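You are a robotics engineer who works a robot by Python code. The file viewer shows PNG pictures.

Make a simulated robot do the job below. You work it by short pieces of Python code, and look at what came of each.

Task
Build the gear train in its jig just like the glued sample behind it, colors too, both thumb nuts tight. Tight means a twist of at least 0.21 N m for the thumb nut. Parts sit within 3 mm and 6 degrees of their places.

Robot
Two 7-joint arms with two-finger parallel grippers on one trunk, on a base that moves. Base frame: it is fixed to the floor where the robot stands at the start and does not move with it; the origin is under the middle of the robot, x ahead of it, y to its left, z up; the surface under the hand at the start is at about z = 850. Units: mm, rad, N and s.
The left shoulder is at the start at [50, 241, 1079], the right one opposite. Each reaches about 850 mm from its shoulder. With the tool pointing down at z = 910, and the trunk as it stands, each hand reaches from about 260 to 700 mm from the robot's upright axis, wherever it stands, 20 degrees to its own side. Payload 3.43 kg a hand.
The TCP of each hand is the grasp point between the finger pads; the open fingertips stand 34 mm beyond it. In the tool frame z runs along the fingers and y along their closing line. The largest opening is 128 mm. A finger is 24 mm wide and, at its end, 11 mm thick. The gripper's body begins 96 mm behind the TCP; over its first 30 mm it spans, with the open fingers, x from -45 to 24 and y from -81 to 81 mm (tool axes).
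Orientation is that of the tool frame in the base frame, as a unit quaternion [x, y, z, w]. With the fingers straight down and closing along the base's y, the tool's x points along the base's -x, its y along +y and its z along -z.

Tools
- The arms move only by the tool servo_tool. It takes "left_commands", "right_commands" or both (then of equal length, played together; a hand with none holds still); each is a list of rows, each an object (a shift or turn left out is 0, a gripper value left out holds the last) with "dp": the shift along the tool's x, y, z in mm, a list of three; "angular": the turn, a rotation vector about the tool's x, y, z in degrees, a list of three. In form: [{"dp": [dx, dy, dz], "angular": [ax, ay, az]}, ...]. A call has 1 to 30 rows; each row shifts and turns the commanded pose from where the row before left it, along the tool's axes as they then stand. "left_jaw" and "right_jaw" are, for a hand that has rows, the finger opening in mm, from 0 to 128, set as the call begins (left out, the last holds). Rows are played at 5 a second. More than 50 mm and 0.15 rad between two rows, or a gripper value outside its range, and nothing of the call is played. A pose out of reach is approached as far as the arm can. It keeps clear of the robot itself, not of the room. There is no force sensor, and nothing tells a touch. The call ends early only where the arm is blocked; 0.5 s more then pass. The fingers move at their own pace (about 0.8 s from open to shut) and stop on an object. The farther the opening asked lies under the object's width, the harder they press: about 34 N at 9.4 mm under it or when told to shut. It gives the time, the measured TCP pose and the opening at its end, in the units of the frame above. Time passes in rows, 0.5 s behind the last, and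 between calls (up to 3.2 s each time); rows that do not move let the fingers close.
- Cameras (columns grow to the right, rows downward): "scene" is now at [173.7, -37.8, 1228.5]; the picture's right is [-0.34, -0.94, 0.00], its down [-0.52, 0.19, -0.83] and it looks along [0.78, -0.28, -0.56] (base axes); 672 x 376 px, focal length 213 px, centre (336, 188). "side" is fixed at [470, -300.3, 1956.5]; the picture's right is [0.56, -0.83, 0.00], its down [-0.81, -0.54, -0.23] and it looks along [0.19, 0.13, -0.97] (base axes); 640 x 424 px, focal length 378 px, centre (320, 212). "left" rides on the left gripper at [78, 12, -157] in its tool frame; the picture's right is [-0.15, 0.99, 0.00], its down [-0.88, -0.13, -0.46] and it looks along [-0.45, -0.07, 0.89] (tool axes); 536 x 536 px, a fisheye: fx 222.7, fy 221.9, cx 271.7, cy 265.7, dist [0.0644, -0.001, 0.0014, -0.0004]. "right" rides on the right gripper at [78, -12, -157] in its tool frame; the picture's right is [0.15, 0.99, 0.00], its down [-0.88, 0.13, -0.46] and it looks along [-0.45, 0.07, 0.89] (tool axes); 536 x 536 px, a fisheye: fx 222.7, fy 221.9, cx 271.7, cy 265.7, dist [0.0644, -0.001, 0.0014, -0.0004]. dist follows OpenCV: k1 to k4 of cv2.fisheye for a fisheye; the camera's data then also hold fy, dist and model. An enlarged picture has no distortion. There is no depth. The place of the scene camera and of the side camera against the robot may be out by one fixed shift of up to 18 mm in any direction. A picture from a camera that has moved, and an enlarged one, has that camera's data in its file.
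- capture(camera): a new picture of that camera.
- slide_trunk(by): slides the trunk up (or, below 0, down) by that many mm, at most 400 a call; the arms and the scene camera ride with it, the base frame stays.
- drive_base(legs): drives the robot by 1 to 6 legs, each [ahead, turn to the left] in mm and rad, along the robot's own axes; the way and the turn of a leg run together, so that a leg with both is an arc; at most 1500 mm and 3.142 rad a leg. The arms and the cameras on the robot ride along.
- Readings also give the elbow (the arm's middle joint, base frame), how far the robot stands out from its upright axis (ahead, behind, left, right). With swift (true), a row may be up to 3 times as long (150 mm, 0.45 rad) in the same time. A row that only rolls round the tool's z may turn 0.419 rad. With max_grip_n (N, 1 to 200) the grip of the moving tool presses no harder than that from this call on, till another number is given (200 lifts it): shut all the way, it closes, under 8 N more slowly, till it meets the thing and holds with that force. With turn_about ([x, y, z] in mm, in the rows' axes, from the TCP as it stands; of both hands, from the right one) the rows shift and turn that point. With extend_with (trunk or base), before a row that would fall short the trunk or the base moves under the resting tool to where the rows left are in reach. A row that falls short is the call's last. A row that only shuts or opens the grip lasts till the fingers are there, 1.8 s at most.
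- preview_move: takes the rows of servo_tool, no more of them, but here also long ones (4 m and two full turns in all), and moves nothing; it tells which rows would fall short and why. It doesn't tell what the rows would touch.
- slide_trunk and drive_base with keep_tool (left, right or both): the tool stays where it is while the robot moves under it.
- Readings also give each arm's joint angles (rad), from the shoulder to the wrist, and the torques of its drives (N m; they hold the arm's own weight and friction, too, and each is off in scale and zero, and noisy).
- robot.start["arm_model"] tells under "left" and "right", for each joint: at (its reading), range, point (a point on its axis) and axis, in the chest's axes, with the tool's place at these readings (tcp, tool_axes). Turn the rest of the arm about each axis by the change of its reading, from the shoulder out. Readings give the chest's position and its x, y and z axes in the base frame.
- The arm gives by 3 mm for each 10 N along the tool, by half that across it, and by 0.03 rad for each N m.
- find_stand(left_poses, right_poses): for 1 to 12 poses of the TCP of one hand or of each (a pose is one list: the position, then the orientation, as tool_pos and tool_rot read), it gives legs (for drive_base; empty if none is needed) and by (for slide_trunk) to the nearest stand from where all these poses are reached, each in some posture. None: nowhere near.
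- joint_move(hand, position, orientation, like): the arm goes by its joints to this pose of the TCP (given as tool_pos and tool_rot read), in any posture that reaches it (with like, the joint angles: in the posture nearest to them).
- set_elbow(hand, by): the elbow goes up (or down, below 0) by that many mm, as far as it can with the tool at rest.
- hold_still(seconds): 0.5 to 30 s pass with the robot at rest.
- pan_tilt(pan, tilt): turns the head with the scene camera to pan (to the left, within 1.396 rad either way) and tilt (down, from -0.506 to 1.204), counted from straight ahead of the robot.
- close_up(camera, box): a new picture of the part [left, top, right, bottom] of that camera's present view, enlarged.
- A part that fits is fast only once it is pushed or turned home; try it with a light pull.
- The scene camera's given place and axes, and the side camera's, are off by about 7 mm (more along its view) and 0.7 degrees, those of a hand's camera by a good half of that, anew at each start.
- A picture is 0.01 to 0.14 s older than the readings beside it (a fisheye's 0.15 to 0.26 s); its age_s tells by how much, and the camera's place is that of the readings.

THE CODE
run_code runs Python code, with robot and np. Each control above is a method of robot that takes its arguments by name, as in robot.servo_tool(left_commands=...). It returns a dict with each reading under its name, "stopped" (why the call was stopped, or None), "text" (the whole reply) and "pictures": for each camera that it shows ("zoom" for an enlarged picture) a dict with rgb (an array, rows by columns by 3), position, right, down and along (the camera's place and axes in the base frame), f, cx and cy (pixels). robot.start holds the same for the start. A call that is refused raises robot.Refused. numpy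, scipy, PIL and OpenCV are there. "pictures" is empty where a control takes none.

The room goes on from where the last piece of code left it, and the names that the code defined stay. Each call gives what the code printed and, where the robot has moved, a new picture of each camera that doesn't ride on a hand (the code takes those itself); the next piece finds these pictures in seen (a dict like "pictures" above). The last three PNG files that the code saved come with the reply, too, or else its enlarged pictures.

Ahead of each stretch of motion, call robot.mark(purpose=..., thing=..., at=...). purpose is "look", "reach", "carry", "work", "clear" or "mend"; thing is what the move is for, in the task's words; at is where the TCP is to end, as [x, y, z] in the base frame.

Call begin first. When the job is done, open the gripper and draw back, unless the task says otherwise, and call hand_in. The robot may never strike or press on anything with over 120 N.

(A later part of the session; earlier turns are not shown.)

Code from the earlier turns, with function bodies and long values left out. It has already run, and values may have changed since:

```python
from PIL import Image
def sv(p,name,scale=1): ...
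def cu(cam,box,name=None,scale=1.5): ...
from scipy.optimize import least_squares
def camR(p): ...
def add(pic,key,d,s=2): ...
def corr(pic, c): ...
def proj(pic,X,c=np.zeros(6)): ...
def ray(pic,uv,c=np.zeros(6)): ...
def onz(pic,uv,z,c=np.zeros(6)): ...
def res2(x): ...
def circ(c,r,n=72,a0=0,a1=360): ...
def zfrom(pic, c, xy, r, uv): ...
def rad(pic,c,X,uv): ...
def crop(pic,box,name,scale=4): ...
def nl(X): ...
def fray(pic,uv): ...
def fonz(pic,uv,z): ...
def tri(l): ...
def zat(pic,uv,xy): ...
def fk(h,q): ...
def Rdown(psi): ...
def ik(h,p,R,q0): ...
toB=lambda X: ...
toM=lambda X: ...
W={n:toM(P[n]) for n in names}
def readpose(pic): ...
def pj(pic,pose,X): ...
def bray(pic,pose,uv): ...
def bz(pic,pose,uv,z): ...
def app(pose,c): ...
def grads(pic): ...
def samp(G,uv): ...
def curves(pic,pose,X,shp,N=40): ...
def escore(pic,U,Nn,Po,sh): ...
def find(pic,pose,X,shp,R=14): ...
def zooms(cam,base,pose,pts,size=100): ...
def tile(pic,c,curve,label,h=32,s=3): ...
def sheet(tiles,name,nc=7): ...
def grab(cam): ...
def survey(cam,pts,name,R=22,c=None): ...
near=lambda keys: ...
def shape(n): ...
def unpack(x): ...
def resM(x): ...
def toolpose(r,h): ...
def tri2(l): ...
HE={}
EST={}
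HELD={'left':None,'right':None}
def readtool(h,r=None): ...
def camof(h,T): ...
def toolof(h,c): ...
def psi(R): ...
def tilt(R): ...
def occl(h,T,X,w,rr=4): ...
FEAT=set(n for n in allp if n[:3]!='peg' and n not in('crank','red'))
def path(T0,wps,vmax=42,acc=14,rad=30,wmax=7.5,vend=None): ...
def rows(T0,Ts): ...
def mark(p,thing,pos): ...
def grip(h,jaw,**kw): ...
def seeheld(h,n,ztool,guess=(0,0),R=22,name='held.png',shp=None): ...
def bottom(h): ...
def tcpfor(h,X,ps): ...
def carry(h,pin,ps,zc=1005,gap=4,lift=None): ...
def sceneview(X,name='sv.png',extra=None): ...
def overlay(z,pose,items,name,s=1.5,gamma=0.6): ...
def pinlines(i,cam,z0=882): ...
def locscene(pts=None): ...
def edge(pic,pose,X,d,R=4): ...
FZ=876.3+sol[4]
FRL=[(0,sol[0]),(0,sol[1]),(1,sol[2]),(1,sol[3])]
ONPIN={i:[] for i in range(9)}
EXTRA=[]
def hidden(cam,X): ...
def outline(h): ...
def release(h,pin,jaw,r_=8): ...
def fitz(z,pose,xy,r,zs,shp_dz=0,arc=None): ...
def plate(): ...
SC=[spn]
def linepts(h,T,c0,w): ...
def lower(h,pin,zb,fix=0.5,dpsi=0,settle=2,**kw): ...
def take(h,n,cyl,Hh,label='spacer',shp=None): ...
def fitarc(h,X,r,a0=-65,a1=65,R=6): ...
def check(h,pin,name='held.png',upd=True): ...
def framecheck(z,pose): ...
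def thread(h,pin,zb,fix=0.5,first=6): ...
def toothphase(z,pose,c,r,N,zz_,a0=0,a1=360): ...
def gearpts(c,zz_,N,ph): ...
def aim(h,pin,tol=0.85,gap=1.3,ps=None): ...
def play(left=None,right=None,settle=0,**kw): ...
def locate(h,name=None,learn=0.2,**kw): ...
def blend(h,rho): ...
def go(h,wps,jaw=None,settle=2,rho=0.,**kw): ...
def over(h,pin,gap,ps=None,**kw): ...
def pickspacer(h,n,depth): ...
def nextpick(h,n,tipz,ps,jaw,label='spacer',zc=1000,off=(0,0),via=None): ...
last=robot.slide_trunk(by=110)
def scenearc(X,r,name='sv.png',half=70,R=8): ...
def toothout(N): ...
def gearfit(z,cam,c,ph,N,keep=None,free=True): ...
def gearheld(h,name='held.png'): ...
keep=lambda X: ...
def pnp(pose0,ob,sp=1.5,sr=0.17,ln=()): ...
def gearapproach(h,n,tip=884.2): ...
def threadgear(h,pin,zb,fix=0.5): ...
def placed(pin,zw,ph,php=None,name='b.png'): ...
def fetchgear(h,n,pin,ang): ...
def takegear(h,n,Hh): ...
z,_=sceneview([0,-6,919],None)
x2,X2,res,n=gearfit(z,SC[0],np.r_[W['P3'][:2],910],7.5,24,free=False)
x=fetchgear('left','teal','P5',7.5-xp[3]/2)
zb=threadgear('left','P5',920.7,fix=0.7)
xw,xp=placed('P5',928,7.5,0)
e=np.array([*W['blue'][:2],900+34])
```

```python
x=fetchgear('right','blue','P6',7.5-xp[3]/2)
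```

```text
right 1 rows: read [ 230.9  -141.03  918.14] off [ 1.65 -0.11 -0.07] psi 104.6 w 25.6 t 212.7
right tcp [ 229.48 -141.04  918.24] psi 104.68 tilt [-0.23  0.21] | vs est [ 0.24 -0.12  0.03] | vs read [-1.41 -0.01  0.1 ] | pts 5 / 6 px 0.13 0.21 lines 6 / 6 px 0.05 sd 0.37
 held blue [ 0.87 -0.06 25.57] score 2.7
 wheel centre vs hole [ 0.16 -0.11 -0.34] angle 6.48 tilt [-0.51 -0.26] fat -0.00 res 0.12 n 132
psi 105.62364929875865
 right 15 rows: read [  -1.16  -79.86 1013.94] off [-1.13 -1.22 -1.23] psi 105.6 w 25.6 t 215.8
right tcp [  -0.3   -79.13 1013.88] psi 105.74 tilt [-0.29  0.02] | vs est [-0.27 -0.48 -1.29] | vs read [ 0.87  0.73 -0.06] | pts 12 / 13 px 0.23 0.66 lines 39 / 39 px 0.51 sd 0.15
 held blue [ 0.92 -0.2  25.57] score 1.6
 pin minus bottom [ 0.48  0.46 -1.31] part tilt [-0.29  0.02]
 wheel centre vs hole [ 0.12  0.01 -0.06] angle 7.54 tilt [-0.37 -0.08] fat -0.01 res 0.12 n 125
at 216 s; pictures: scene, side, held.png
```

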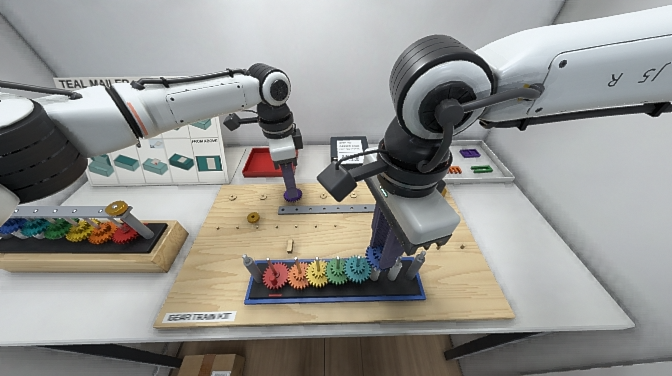

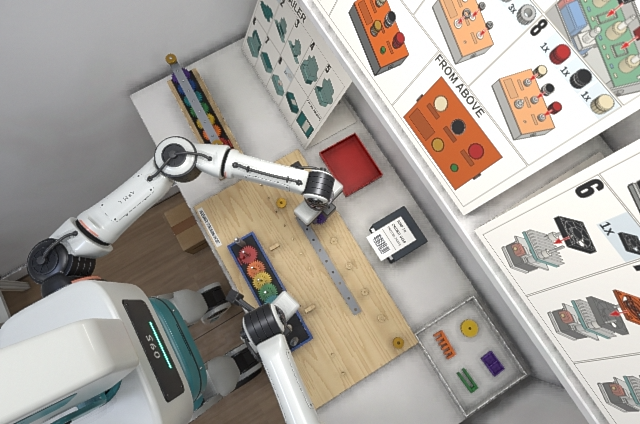

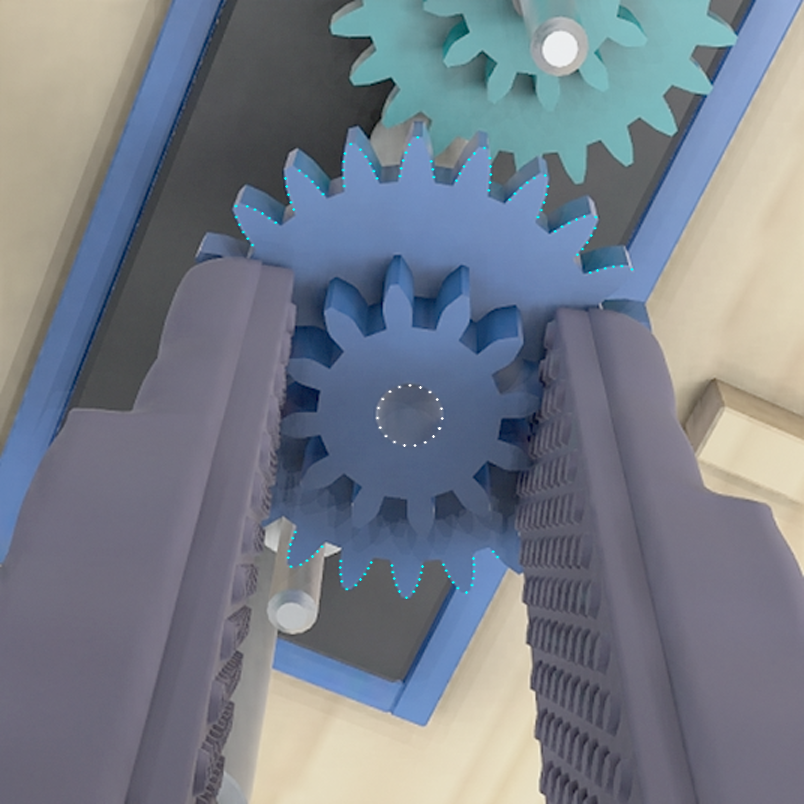

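```python
zb=threadgear('right','P6',929.7,fix=0.6)
assert zb<932.8
Image.open('held.png').save('h0.png')
release('right','P6',44); ONPIN[6]+=[(26,930,937),(14,937,947)]
nextpick('right','nutB',895,183,None,label='thumb nut',zc=995)
plate(); xw,xp=placed('P6',937,7.5,0)
T=locate('left',learn=0.3)
gearapproach('left','purple')
```

```text
right 4 rows: read [   1.41  -78.75 1006.74] off [1.41 0.1  0.17] psi 105.6 w 25.6 t 216.8
 right 8 rows: read [ -0.   -77.87 973.04] off [0.   0.98 0.77] psi 105.6 w 25.6 t 218.6
 bottom by reading 930.5  torques [8.72, 0.97, 5.84, -1.55, -0.17, 0.04, 0.02]
right tcp [  0.22 -78.42 973.72] psi 105.70 tilt [-0.29  0.  ] | vs est [0.22 0.43 1.44] | vs read [ 0.22 -0.55  0.68] | pts 10 / 12 px 0.19 0.26 lines 35 / 35 px 0.56 sd 0.11
 bottom by camera [ -0.29 -77.6  931.15]
 held blue [ 1.32  0.06 25.57] score 0.7
 wheel centre vs hole [ 0.14 -0.04 -0.21] angle 7.52 tilt [-0.48 -0.06] fat -0.00 res 0.11 n 131
 right 1 rows: read [ -0.   -77.87 972.94] off [0.   0.98 0.67] psi 105.6 w 43.6 t 219.4
 right 21 rows: read [ 234.2  -300.02  927.74] off [ 0.16 -0.06 -1.26] psi 183.1 w 43.6 t 223.7
 plate shift n,l,turn(mm at end) [-0.18  0.17  0.45] pins 9 res 0.04 head [ -0.41   0.1  109.72]
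 P6 wheel: centre off [0.15 0.44] angle 7.86 res 0.14 n 245
   pinion: centre off [0.15 0.41] angle 0.27 res 0.12 n 110
left tcp [229.7  112.19 933.59] psi 105.31 tilt [-0.03  0.06] | vs est [-0.12  0.16 -1.41] | vs read [ 0.85  0.69 -0.83] | pts 3 / 3 px 0.16 0.22 lines 5 / 6 px 0.17 sd 0.5
 left 6 rows: read [231.9  111.62 916.92] off [ 2.07 -0.41 -1.28] psi 104.7 w 39.7 t 225.0
left tcp [230.08 112.08 918.06] psi 104.78 tilt [-0.05  0.15] | vs est [ 0.26  0.05 -0.14] | vs read [-1.81  0.46  1.14] | pts 3 / 3 px 0.17 0.25 lines 4 / 5 px 0.35 sd 0.48
tips z 884.06 gear in tool [-0.05 -0.26 25.39]
at 225 s; pictures: scene, side, h0.png, b.png, a.png
```

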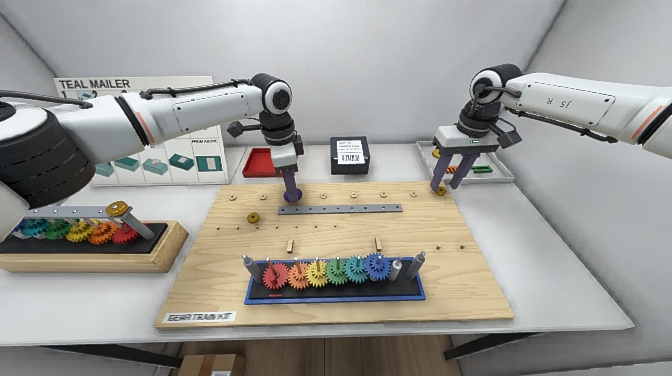

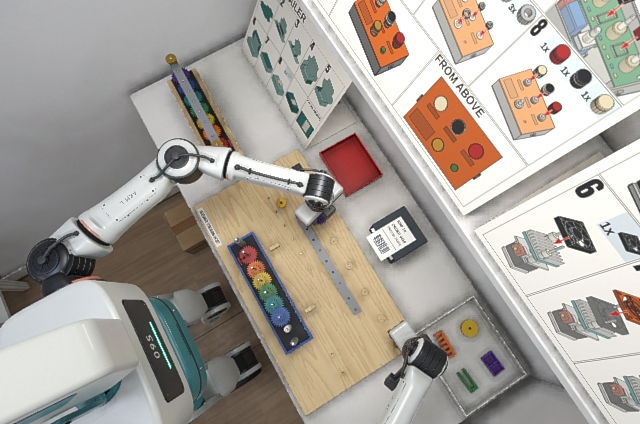

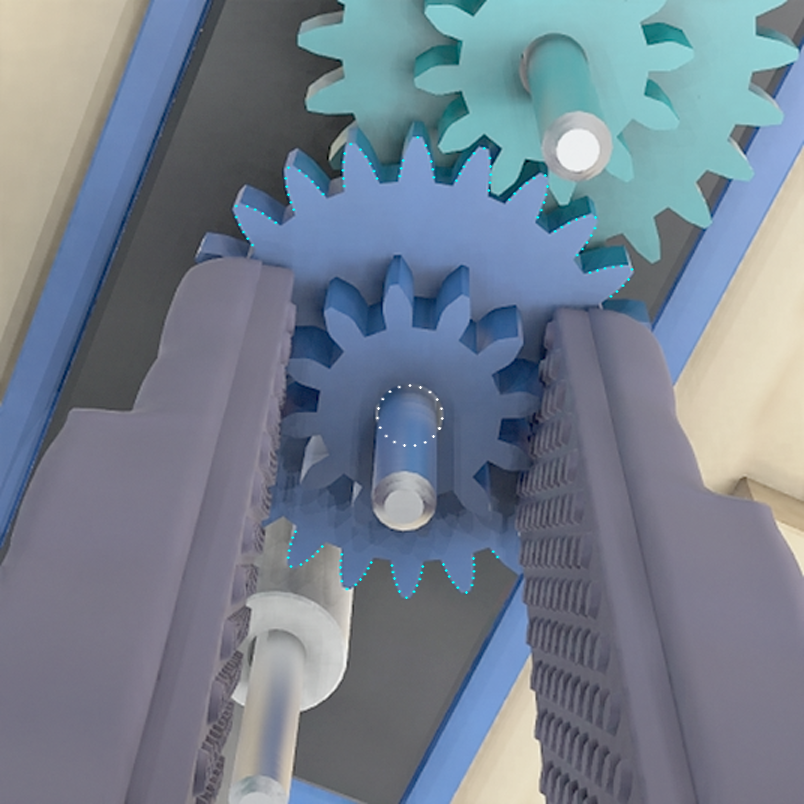

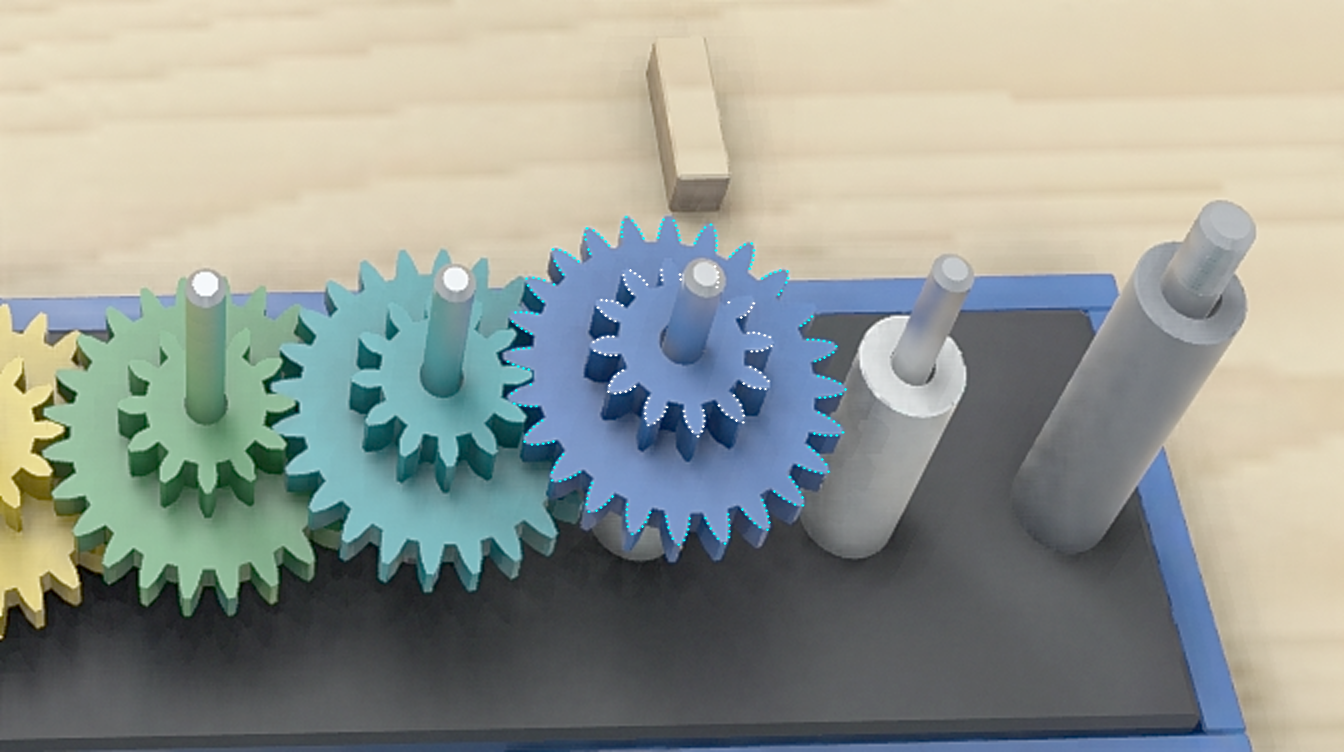

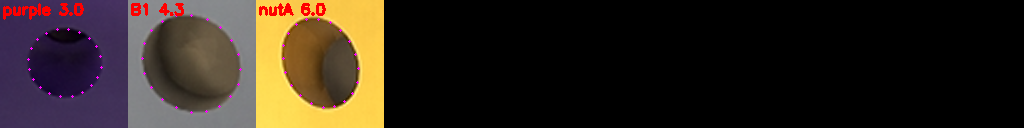

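```python
x=fetchgear('left','purple','P7',7.5-xp[3]/2)
```

```text
left 1 rows: read [231.9  111.62 917.02] off [ 1.81 -0.46 -1.04] psi 104.7 w 26.1 t 226.2
left tcp [230.1  111.86 918.11] psi 104.77 tilt [0.   0.18] | vs est [ 0.02 -0.22  0.05] | vs read [-1.8   0.25  1.09] | pts 4 / 4 px 0.19 1.16 lines 4 / 5 px 0.29 sd 0.48
 held purple [ 0.13 -0.07 25.44] score 2.7
 wheel centre vs hole [ 0.08 -0.36 -1.01] angle 7.45 tilt [-0.36 -0.41] fat 0.01 res 0.12 n 121
psi 104.67697580294526
 left 17 rows: read [  -2.55 -113.26 1015.92] off [-2.12  0.67  0.88] psi 104.7 w 26.1 t 229.7
left tcp [  -2.61 -113.19 1015.4 ] psi 104.81 tilt [0.01 0.02] | vs est [-2.18  0.75  0.36] | vs read [-0.06  0.08 -0.52] | pts 11 / 12 px 0.17 0.29 lines 33 / 33 px 0.15 sd 0.16
 held purple [ 1.1   0.18 25.44] score 2.3
 differs in hand by [0.97 0.25 0.  ]
 pin minus bottom [ 2.17 -0.76 -2.96] part tilt [0.01 0.02]
 left 4 rows: read [   1.7  -113.35 1015.32] off [2.13 0.6  1.58] psi 104.7 w 26.1 t 230.6
left tcp [   0.7  -113.78 1014.67] psi 104.81 tilt [-0.05 -0.07] | vs est [1.13 0.16 0.93] | vs read [-1.   -0.44 -0.65] | pts 11 / 12 px 0.15 0.25 lines 34 / 34 px 0.24 sd 0.15
 held purple [ 1.1   0.12 25.44] score 2.3
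 differs in hand by [0.97 0.19 0.  ]
 pin minus bottom [-1.09 -0.1  -2.23] part tilt [-0.05 -0.07]
 left 4 rows: read [   1.41 -114.37 1013.42] off [ 1.8  -0.49 -0.32] psi 104.3 w 26.1 t 231.5
left tcp [  -0.22 -113.57 1013.29] psi 104.34 tilt [-0.02 -0.03] | vs est [ 0.17  0.31 -0.45] | vs read [-1.63  0.8  -0.13] | pts 11 / 12 px 0.13 0.38 lines 33 / 33 px 0.25 sd 0.15
 held purple [ 1.13  0.13 25.44] score 2.1
 differs in hand by [1.   0.19 0.  ]
 pin minus bottom [-0.2  -0.34 -0.85] part tilt [-0.02 -0.03]
 wheel centre vs hole [ 0.04 -0.01 -2.64] angle 6.88 tilt [ 0.15 -0.27] fat -0.03 res 0.09 n 122
at 232 s; pictures: scene, side, held.png
```

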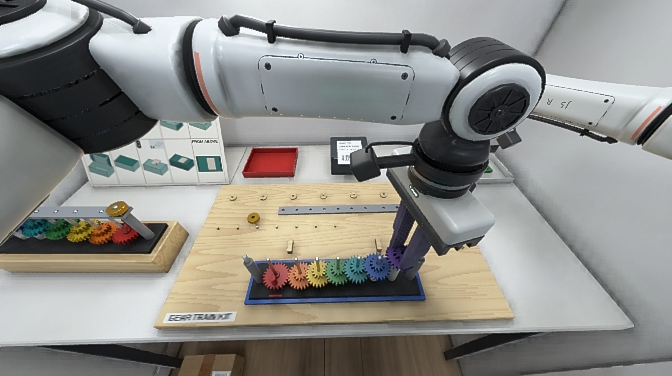

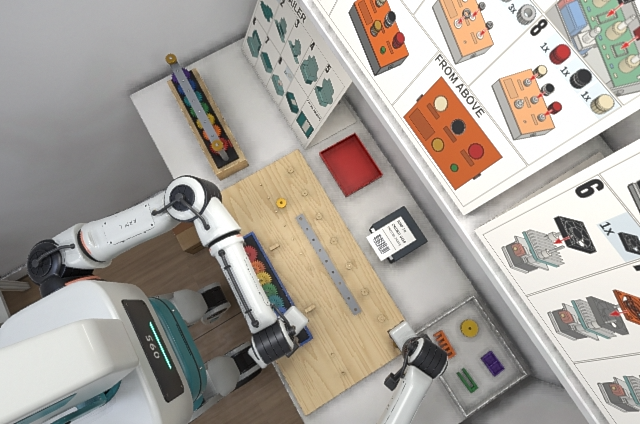

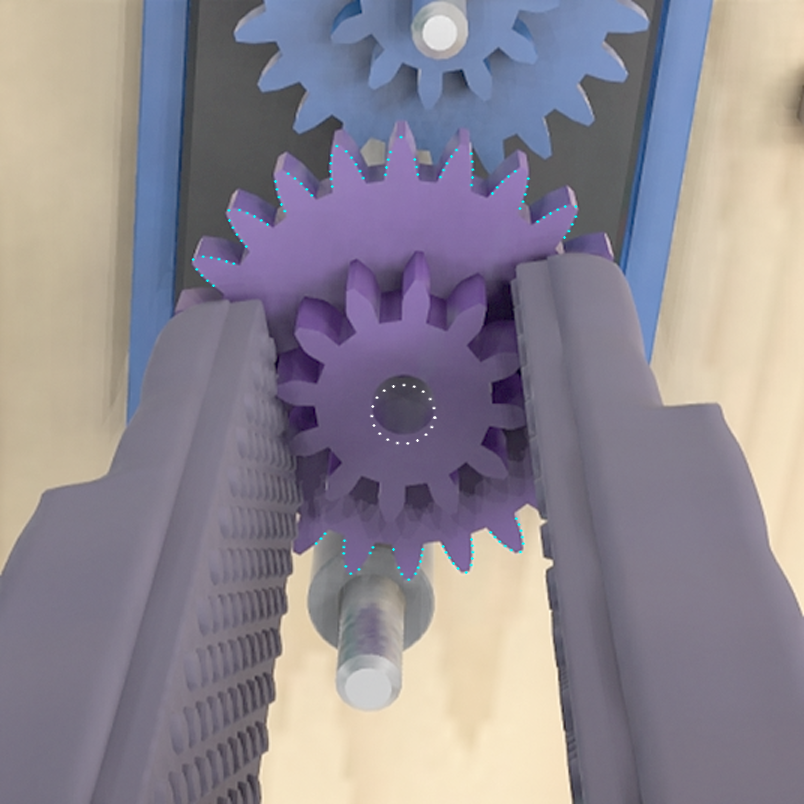

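```python
H=HELD['left']; H['top']=H['top']+[0,0,2.64]
def threadgear(h,pin,zb,fix=0.5,dpsi=0):
    mark('carry',HELD[h]['label'],tcpfor(h,np.r_[W[pin][:2],zb],psi(EST[h][1])))
    lower(h,pin,W[pin][2]-7,fix=fix,vmax=3.5,acc=3,settle=0,dpsi=dpsi)
    lag=readtool(h)[0][2]-EST[h][0][2]
    if lag>2.8: raise RuntimeError('did not go on, lag %.1f'%lag)
    T=EST[h]; dz=zb-(T[0][2]-bottom(h)[2]); e=T[0]+[0,0,dz]
    play(**{h:path(T,[(e+[0,0,10],None,14),(e,None,4)],acc=8,rad=0.1)},settle=2)
    print(' bottom by reading %.1f'%(readtool(h)[0][2]-bottom(h)[2]),' torques',last[h+'_joint torques'])
    E=EST[h]; T=locate(h,learn=0); b=T[0]+T[1]@bottom(h); print(' bottom by camera',b); seeheld(h,HELD[h]['n'],HELD[h]['top'][2],HELD[h]['top'][:2],R=3); gearheld(h); EST[h]=E
    return b[2]
zb=threadgear('left','P7',938.7,fix=0.4,dpsi=0.35)
```

```text
left 3 rows: read [   0.91 -114.94 1007.92] off [ 1.21 -1.23 -0.16] psi 104.9 w 26.1 t 232.4
 left 7 rows: read [  -0.42 -114.02  985.02] off [-0.12 -0.31  1.24] psi 104.9 w 26.1 t 233.9
 bottom by reading 939.9  torques [12.59, 1.3, 7.07, -1.35, 0.06, 0.66, 0.06]
left tcp [  -0.52 -114.36  984.44] psi 104.85 tilt [-0.    0.12] | vs est [-0.22 -0.65  0.66] | vs read [-0.1  -0.34 -0.58] | pts 12 / 12 px 0.15 0.38 lines 33 / 33 px 0.25 sd 0.12
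 bottom by camera [  -0.62 -114.16  939.36]
 held purple [ 1.23 -0.04 28.08] score 0.9
 wheel centre vs hole [ 0.06 -0.19 -0.44] angle 7.41 tilt [ 0.01 -0.33] fat -0.01 res 0.12 n 129
at 234 s; pictures: scene, side, held.png
```

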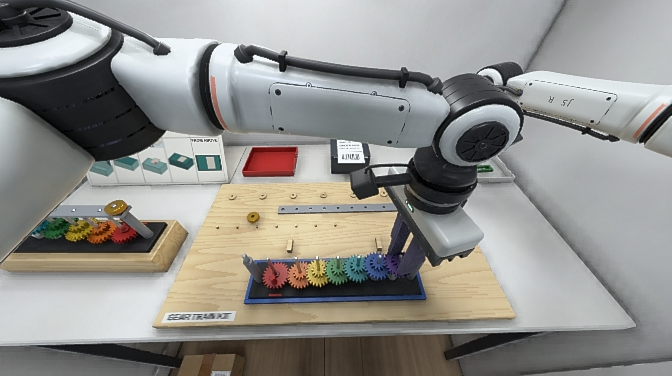

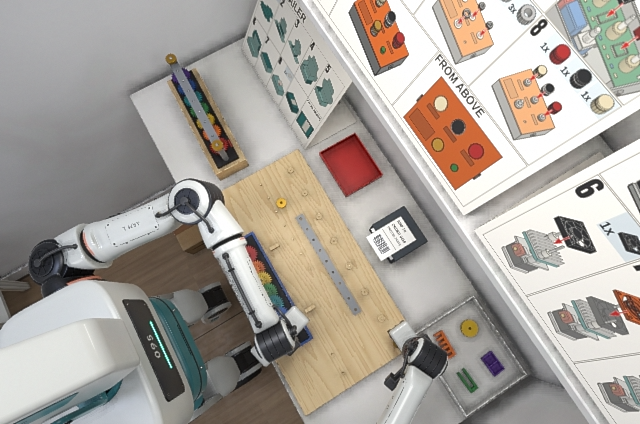

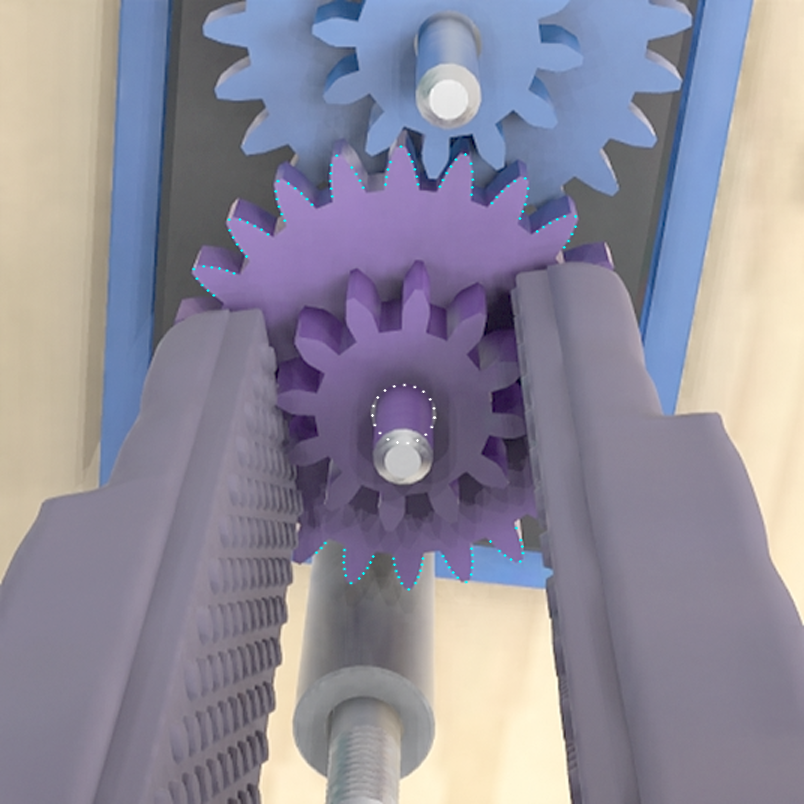

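```python
release('left','P7',40); ONPIN[7]+=[(26,939,946),(14,946,956)]
BC=(W['B1']+W['B9'])/2; d=W['B9']-W['B1']; psB=np.degrees(np.arctan2(d[1],d[0]))%360; print(BC,psB)
p=EST['left'][0]; e=np.array([BC[0],BC[1],885+34])
WP=[([p[0],p[1],1032],None,25),([e[0],e[1],1000],psB-25),(e,psB,25)]
play(left=path((p,Rdown(105)),WP+[(e-[0,0,15],psB)],rad=[12,35,1],wmax=8.2),preview=True)
```

```text
left 1 rows: read [  -0.34 -114.65  983.82] off [-0.04 -0.94  0.04] psi 104.9 w 39.7 t 234.7
[180.94 -17.25 875.73] 270.1785058980431
31 rows every row is in reach
at 235 s; pictures: scene, side
```

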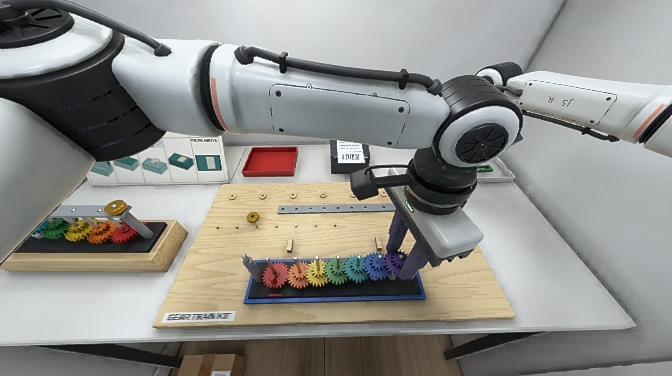

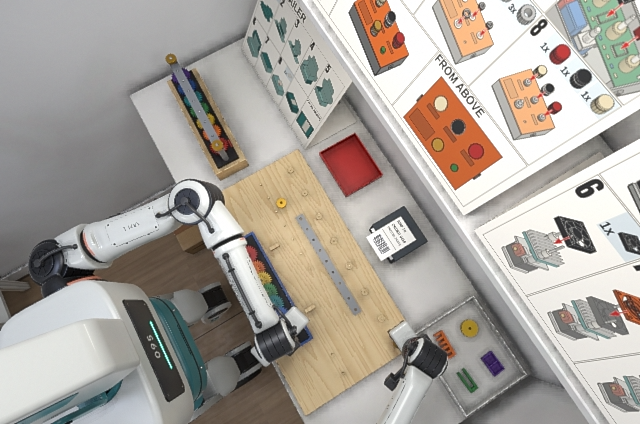

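```python
mark('reach','bridge',e)
go('left',WP,rad=[12,35],wmax=8.2)
plate(); T=locate('left','a.png',learn=0.3)
for pin,zw in [('P1',901),('P2',901),('P3',910),('P4',919),('P5',928),('P6',937),('P7',946)]: placed(pin,zw,0 if pin=='P1' else 7.5,None,'b.png')
z=cu('scene',[235,225,435,320],'c.png',2)
```

```text
left 32 rows: read [180.03 -16.58 918.92] off [-0.91  0.66 -0.08] psi 270.4 w 39.7 t 241.6
 plate shift n,l,turn(mm at end) [-0.28  0.22  0.47] pins 9 res 0.03 head [ -0.65   0.14 110.05]
left tcp [180.78 -17.05 918.46] psi 270.49 tilt [-0.12  0.19] | vs est [-0.16  0.2  -0.54] | vs read [ 0.75 -0.46 -0.46] | pts 6 / 6 px 0.13 0.30 lines 7 / 7 px 0.27 sd 0.32
 P1 wheel: centre off [ 0.27 -0.42] angle -0.53 res 0.08 n 249
 P2 wheel: centre off [0.08 0.2 ] angle 7.14 res 0.11 n 195
 P3 wheel: centre off [0.39 0.27] angle 7.45 res 0.11 n 195
 P4 wheel: centre off [ 0.15 -0.14] angle 6.94 res 0.14 n 198
 P5 wheel: centre off [-0.25 -0.03] angle 7.47 res 0.18 n 195
 P6 wheel: centre off [0.13 0.38] angle 7.83 res 0.16 n 198
 P7 wheel: centre off [-0.01 -0.28] angle 7.39 res 0.15 n 257
at 242 s; pictures: scene, side, a.png, b.png, c.png
```

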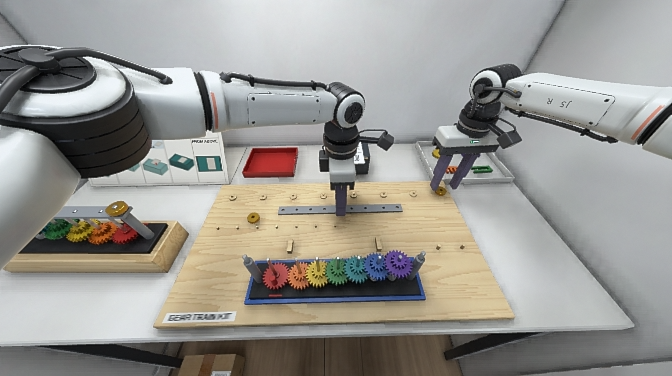

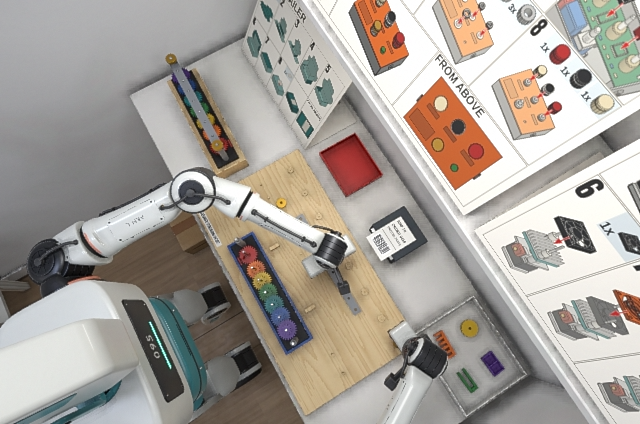

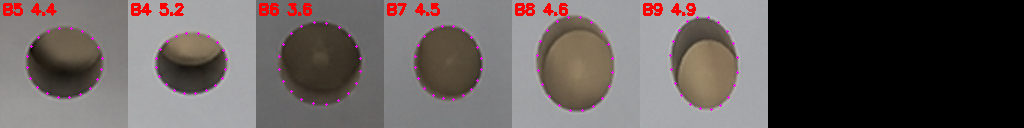

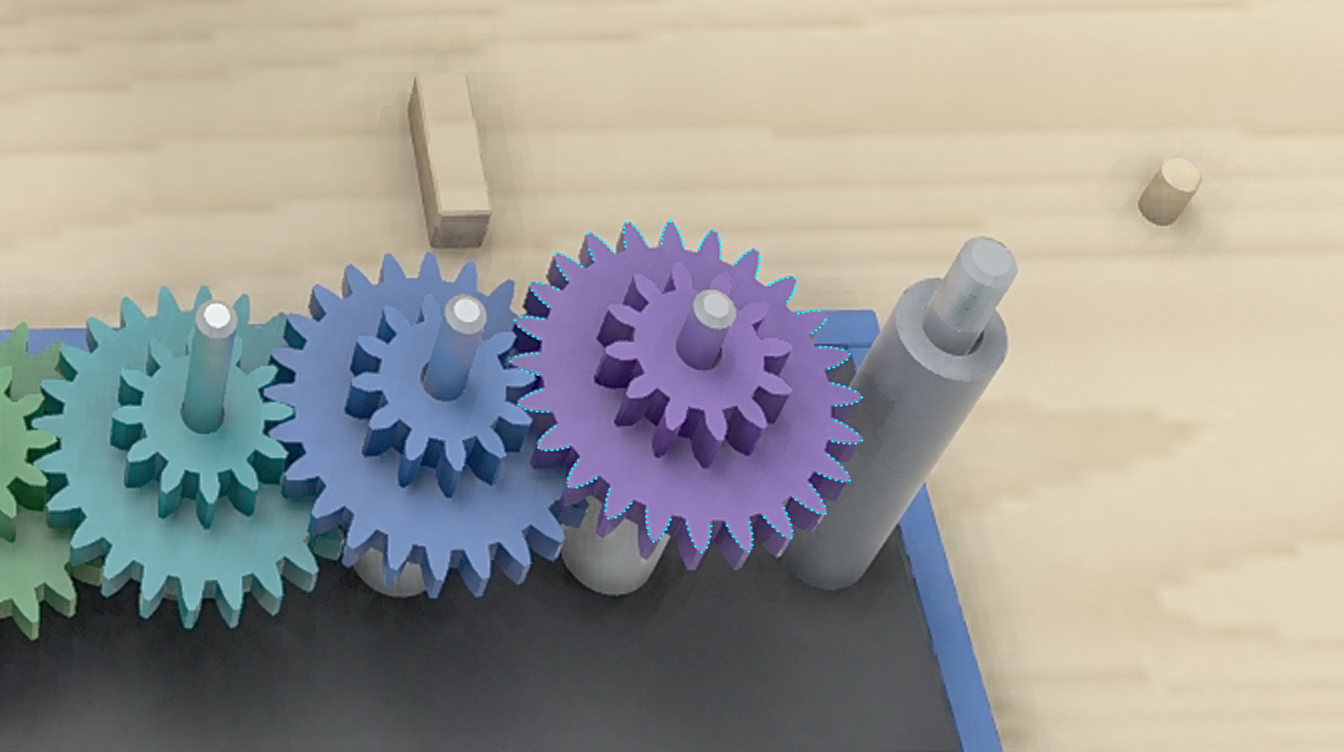

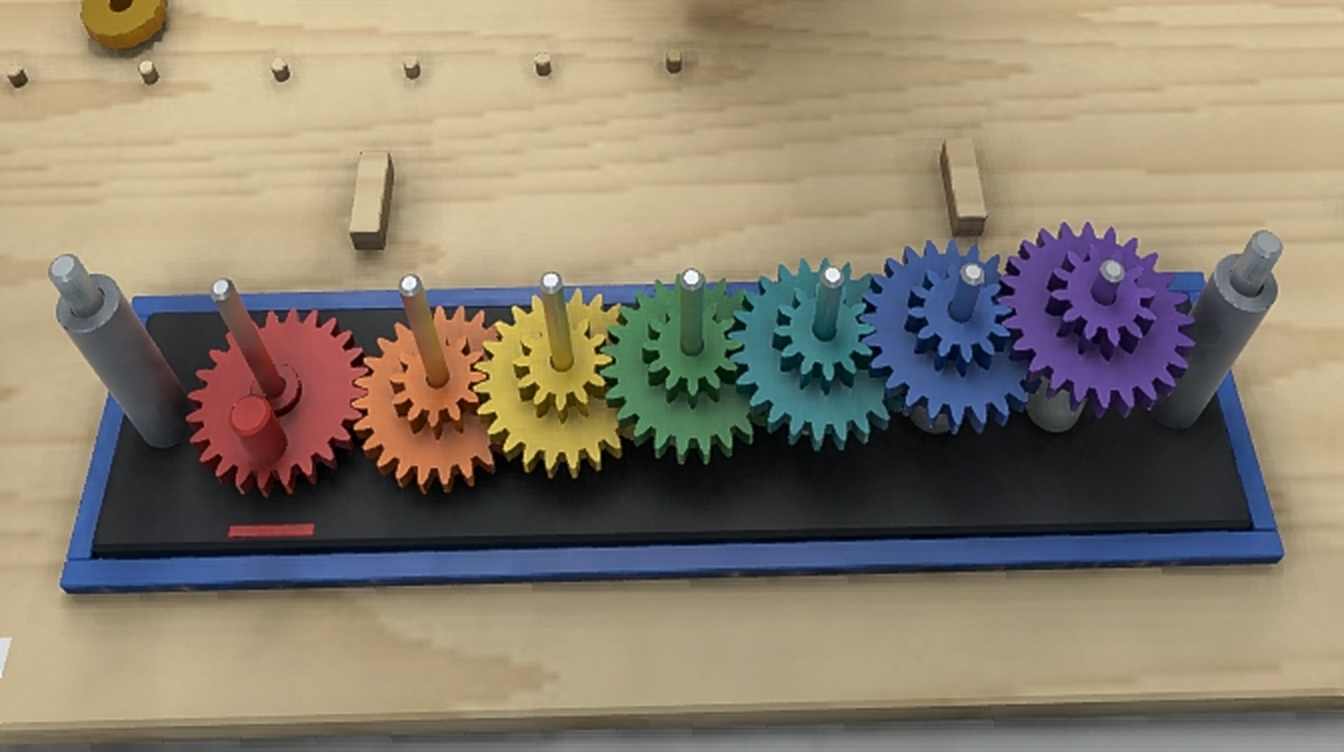

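```python
e=np.array([BC[0],BC[1],870.8+34]); mark('reach','bridge',e)
go('left',[(e,psB-0.1)],vmax=7,acc=5,settle=2,rho=0.5)
T=locate('left','a.png'); print('tips z %.2f'%(T[0][2]-34),'bridge centre in tool',(BC-T[0])@T[1],last['left_joint torques'])
```

```text
left 6 rows: read [181.87 -18.14 904.62] off [ 0.94 -0.89 -0.18] psi 269.9 w 39.7 t 242.9
left tcp [181.09 -17.31 904.79] psi 269.93 tilt [-0.09  0.15] | vs est [ 0.15 -0.07 -0.01] | vs read [-0.79  0.83  0.17] | pts 6 / 6 px 0.11 0.30 lines 6 / 6 px 0.12 sd 0.28
tips z 870.79 bridge centre in tool [ 0.01  0.11 29.06] [17.15, 1.87, 5.19, -2.0, -0.04, 0.02, 0.08]
at 243 s; pictures: scene, side, a.png
```

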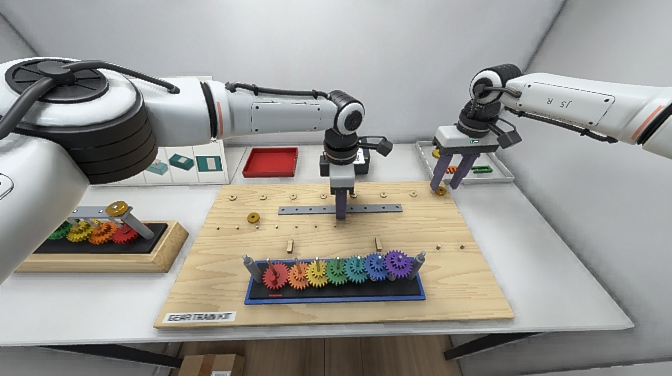

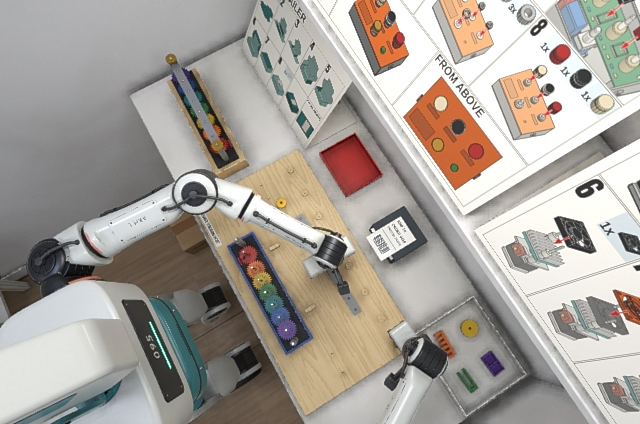

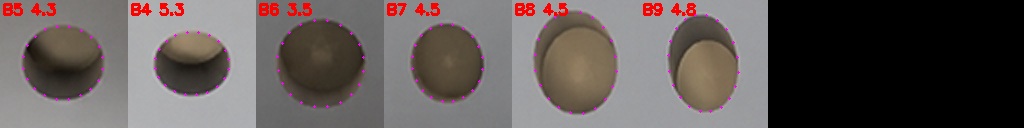

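```python
grip('left',0)
BS={'B%d'%(i+1):s for i,s in enumerate([-150,-114,-78,-42,-6,30,66,114,150])}
def bridgeheld(h,x0,name='held.png',R=8):
    """x = centre (tool), yaw, pitch of the bridge's top face"""
    base=grab(h); cam=HE[h]
    def pts(x):
        d=np.array([np.cos(np.radians(x[3])),np.sin(np.radians(x[3])),np.radians(x[4])]); return {n:x[:3]+d*s for n,s in BS.items()}
    Q=pts(x0); ob={}; TT=[]
    for z,grp in zooms(h,base,cam,{n:Q[n] for n in ['B4','B5','B6','B7','B8','B9']}):
        for n in grp:
            u,sc,cv=find(z,cam,Q[n],[(shape(n)[0][0],0,0)],R); ob[n]=(z,u); TT.append(tile(z,u,cv,'%s %.1f'%(n,sc),h=44,s=2))
    s=least_squares(lambda x: np.concatenate([(pj(z,cam,pts(x)[n])-u)/0.3 for n,(z,u) in ob.items()]),x0,loss='cauchy',f_scale=2)
    sheet(TT,name,6); print(' bridge in tool',s.x,'res px %.2f %.2f'%(0.3*np.median(abs(s.fun)),0.3*abs(s.fun).max())); return s.x
xb=bridgeheld('left',np.array([0,0,29.06,0,0.]),R=10)
for n in BS: FEAT.discard(n)
p=EST['left'][0]; tgt=(W['P0']+W['P8'])/2; d=W['P0']-W['P8']; psP=np.degrees(np.arctan2(d[1],d[0]))+xb[3]; print(tgt,psP)
```

```text
left 1 rows: read [181.96 -18.1  904.72] off [ 0.88 -0.79 -0.07] psi 269.9 w 23.6 t 243.9
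 bridge in tool [ 0.   -0.06 29.17 -0.23 -0.12] res px 0.07 0.20
[ -0.28   0.22 982.96] 89.5934313630813
at 244 s; pictures: scene, side, held.png
```

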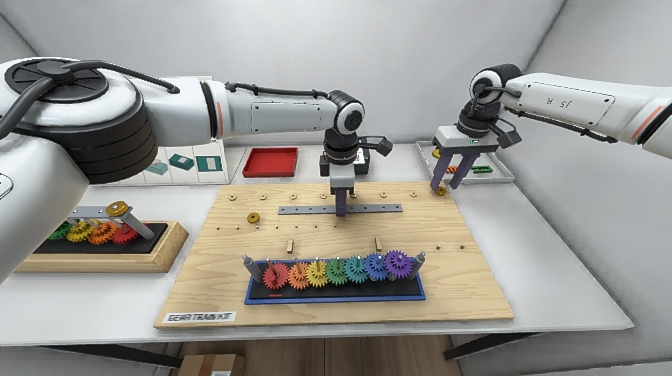

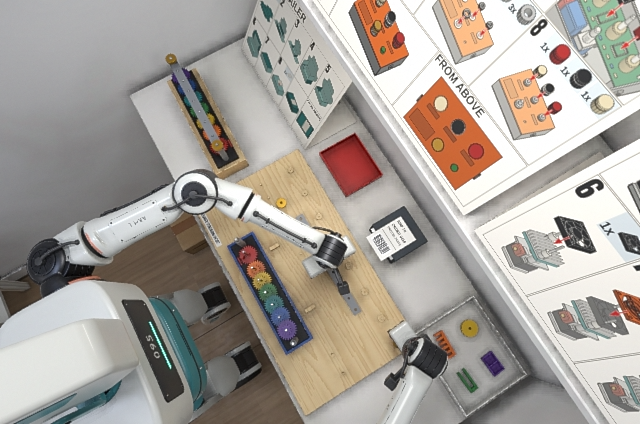

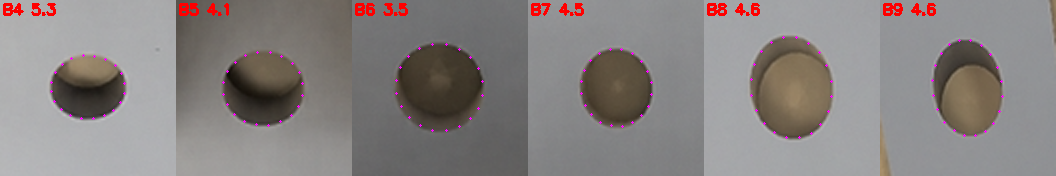

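```python
HELD['left']=dict(n='bridge',top=xb[:3].copy(),cyl=[],H=6,axis=np.array([0,0,1.]),label='bridge')
W['BM']=tgt.copy(); e=tcpfor('left',tgt+[0,0,4],psP); p=EST['left'][0]
WP=[([p[0],p[1],935],psB,None,1),([170,-15,1036],232,None,1),([e[0],e[1],1046],psP,None,1),(e,psP,10,1)]
TL=path((p,Rdown(psi(EST['left'][1]))),WP,rad=[15,30,12],wmax=8.2)
print(np.array([np.r_[t[0],psi(t[1])] for t in TL]).round(0).tolist())
play(left=TL,preview=True)
```

```text
[[181.0, -17.0, 912.0, 270.0], [181.0, -17.0, 927.0, 270.0], [180.0, -17.0, 941.0, 267.0], [179.0, -17.0, 950.0, 265.0], [178.0, -17.0, 961.0, 260.0], [176.0, -16.0, 980.0, 253.0], [174.0, -16.0, 1000.0, 245.0], [172.0, -15.0, 1015.0, 240.0], [168.0, -15.0, 1023.0, 234.0], [163.0, -14.0, 1029.0, 228.0], [157.0, -14.0, 1033.0, 222.0], [151.0, -13.0, 1036.0, 217.0], [145.0, -13.0, 1037.0, 211.0], [137.0, -12.0, 1038.0, 205.0], [128.0, -11.0, 1038.0, 197.0], [118.0, -10.0, 1039.0, 189.0], [109.0, -10.0, 1040.0, 181.0], [99.0, -9.0, 1040.0, 173.0], [89.0, -8.0, 1041.0, 165.0], [80.0, -7.0, 1041.0, 157.0], [70.0, -6.0, 1042.0, 149.0], [61.0, -5.0, 1042.0, 141.0], [51.0, -4.0, 1043.0, 132.0], [41.0, -4.0, 1044.0, 124.0], [32.0, -3.0, 1044.0, 116.0], [22.0, -2.0, 1045.0, 109.0], [15.0, -1.0, 1045.0, 103.0], [11.0, -1.0, 1045.0, 99.0], [9.0, -1.0, 1045.0, 97.0], [6.0, -0.0, 1045.0, 95.0], [3.0, -0.0, 1043.0, 92.0], [0.0, 0.0, 1039.0, 90.0], [-0.0, 0.0, 1028.0, 90.0], [-0.0, 0.0, 1022.0, 90.0]]
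34 rows every row is in reach
at 244 s; pictures: scene, side
```

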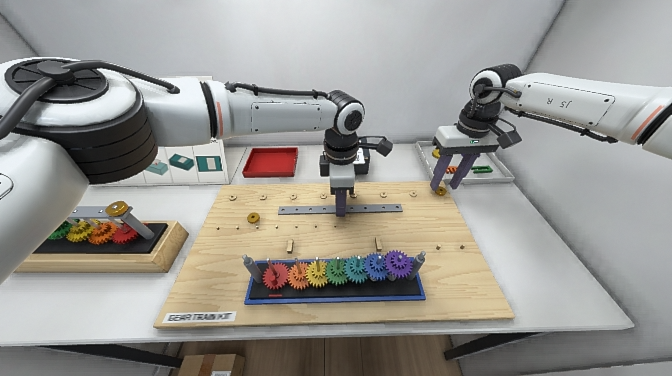

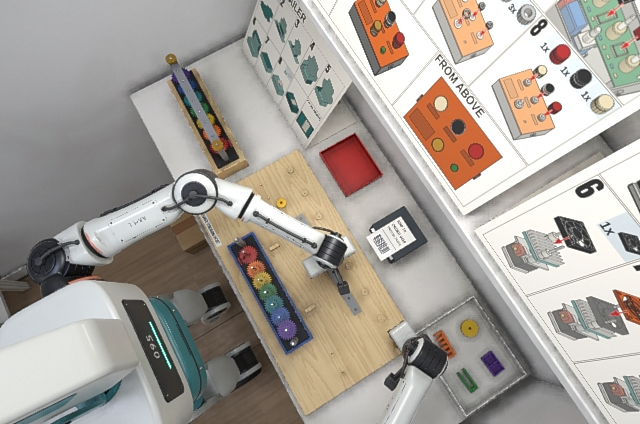

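```python
def sceneref(pts):
    """edge points of the frame as seen now, kept as landmarks for the head camera"""
    base=grab('scene'); c0=SC[0]; L=[]
    for z,grp in zooms('scene',base,c0,{i:X for i,(X,d) in enumerate(pts)}):
        for d in np.eye(3)[:2]:
            ii=[i for i in grp if pts[i][1]@d>.5]
            if ii:
                X=np.array([pts[i][0] for i in ii]); u,n,ok=edge(z,c0,X,d,4)
                if ok.any(): L.append((z,X[ok],u[ok],n[ok],d))
    return L
FP=[(np.array([t,v,FZ]),np.eye(3)[0]) for v in(FRL[2][1],FRL[3][1]) for t in np.arange(-38,-2,4.)]
FP+=[(np.array([-42.9,t,870.]),np.eye(3)[1]) for t in np.arange(-165,166,15.)]
FP+=[(np.array([283.4,t,869.5]),np.eye(3)[1]) for t in np.r_[np.arange(-260,-80,20.),np.arange(100,320,20.)]]
FP+=[(np.array([t,v,869.]),np.eye(3)[0]) for v in(329.8,-329.9) for t in np.arange(-60,160,20.)]
REF=[]
for z,X,u,n,d in sceneref(FP):
    REF+=[(bz(z,SC[0],q,x_[2]),d) for q,x_ in zip(u,X)]
print(len(REF),len(FP))
def locscene2():
    ln=[l[:4] for l in sceneref(REF)]; c1,e,sd_=pnp(SC[0],{},sp=0.5,sr=0.05,ln=ln)
    print(' head moved',c1[0]-SC[0][0],'lines',len(pnp.le),'px %.2f'%np.median(abs(pnp.le))); SC[0]=c1
mark('carry','bridge',e)
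go('left',WP,rad=[15,30,12],wmax=8.2)
EXTRA.append((np.array([-14,-165,984]),np.array([14,165,996])))
def bridgecheck():
    global xb
    T=locate('left',excl=['P%d'%i for i in range(9)]); xb=bridgeheld('left',xb,name='held.png',R=4); locscene2()
    d=np.array([np.cos(np.radians(xb[3])),np.sin(np.radians(xb[3])),np.radians(xb[4])]); Q={n:T[0]+T[1]@(xb[:3]+d*s) for n,s in BS.items()}
    print(' hand camera: P0-B9',W['P0']-Q['B9'],' P8-B1',W['P8']-Q['B1'])
    base=grab('scene'); S={}; TT=[]
    for z,grp in zooms('scene',base,SC[0],Q):
        for n in grp:
            u,sc,cv=find(z,SC[0],Q[n],[(shape(n)[0][0],0,0)],8); TT.append(tile(z,u,cv,'%s %.1f'%(n,sc))); S[n]=(bz(z,SC[0],u,Q[n][2]),sc)
    sheet(TT,'a.png',5); print(' head minus hand',{n:((S[n][0]-Q[n])[:2].round(2).tolist(),round(S[n][1],1)) for n in S})
    return T,Q,S
T,Q,S=bridgecheck()
```

```text
83 83
 left 36 rows: read [  -0.63   -0.18 1022.72] off [-0.4  -0.4   0.59] psi 89.8 w 23.6 t 251.6
numpy/_core/fromnumeric.py:3860: RuntimeWarning: Mean of empty slice.
  return _methods._mean(a, axis=axis, dtype=dtype,
numpy/_core/_methods.py:144: RuntimeWarning: invalid value encountered in scalar divide
  ret = ret.dtype.type(ret / rcount)
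Traceback (most recent call last):
  File "code97", line 37, in <module>
    T,Q,S=bridgecheck()
          ~~~~~~~~~~~^^
  File "code97", line 28, in bridgecheck
    T=locate('left',excl=['P%d'%i for i in range(9)]); xb=bridgeheld('left',xb,name='held.png',R=4); locscene2()
  File "code55", line 12, in locate
    T=_locate(h,name,**kw); NOM[h]=NOM[h]+learn*(T[0]-NOM[h]); return T
  File "code26", line 67, in locate
    if not quiet: print('%s tcp'%h,T[0],'psi %.2f'%psi(T[1]),'tilt',tilt(T[1]),'| vs est',T[0]-EST[h][0],'| vs read',T[0]-T0[0],'| pts',len(ob),'/',len(cand),'px %.2f %.2f'%(np.median(list(e.values())),max(e.values())),'lines',len(pnp.le),'/',len(LP),'px %.2f'%(np.median(abs(pnp.le)) if len(pnp.le) else 0),'sd',sd_[:3].max().round(2))
                                                                                                                                                                                                          ~~~^^^^^^^^^^^^
ValueError: max() iterable argument is empty
at 252 s; pictures: scene, side, 1171_zoom.png, 1175_zoom.png, 1176_zoom.png
```

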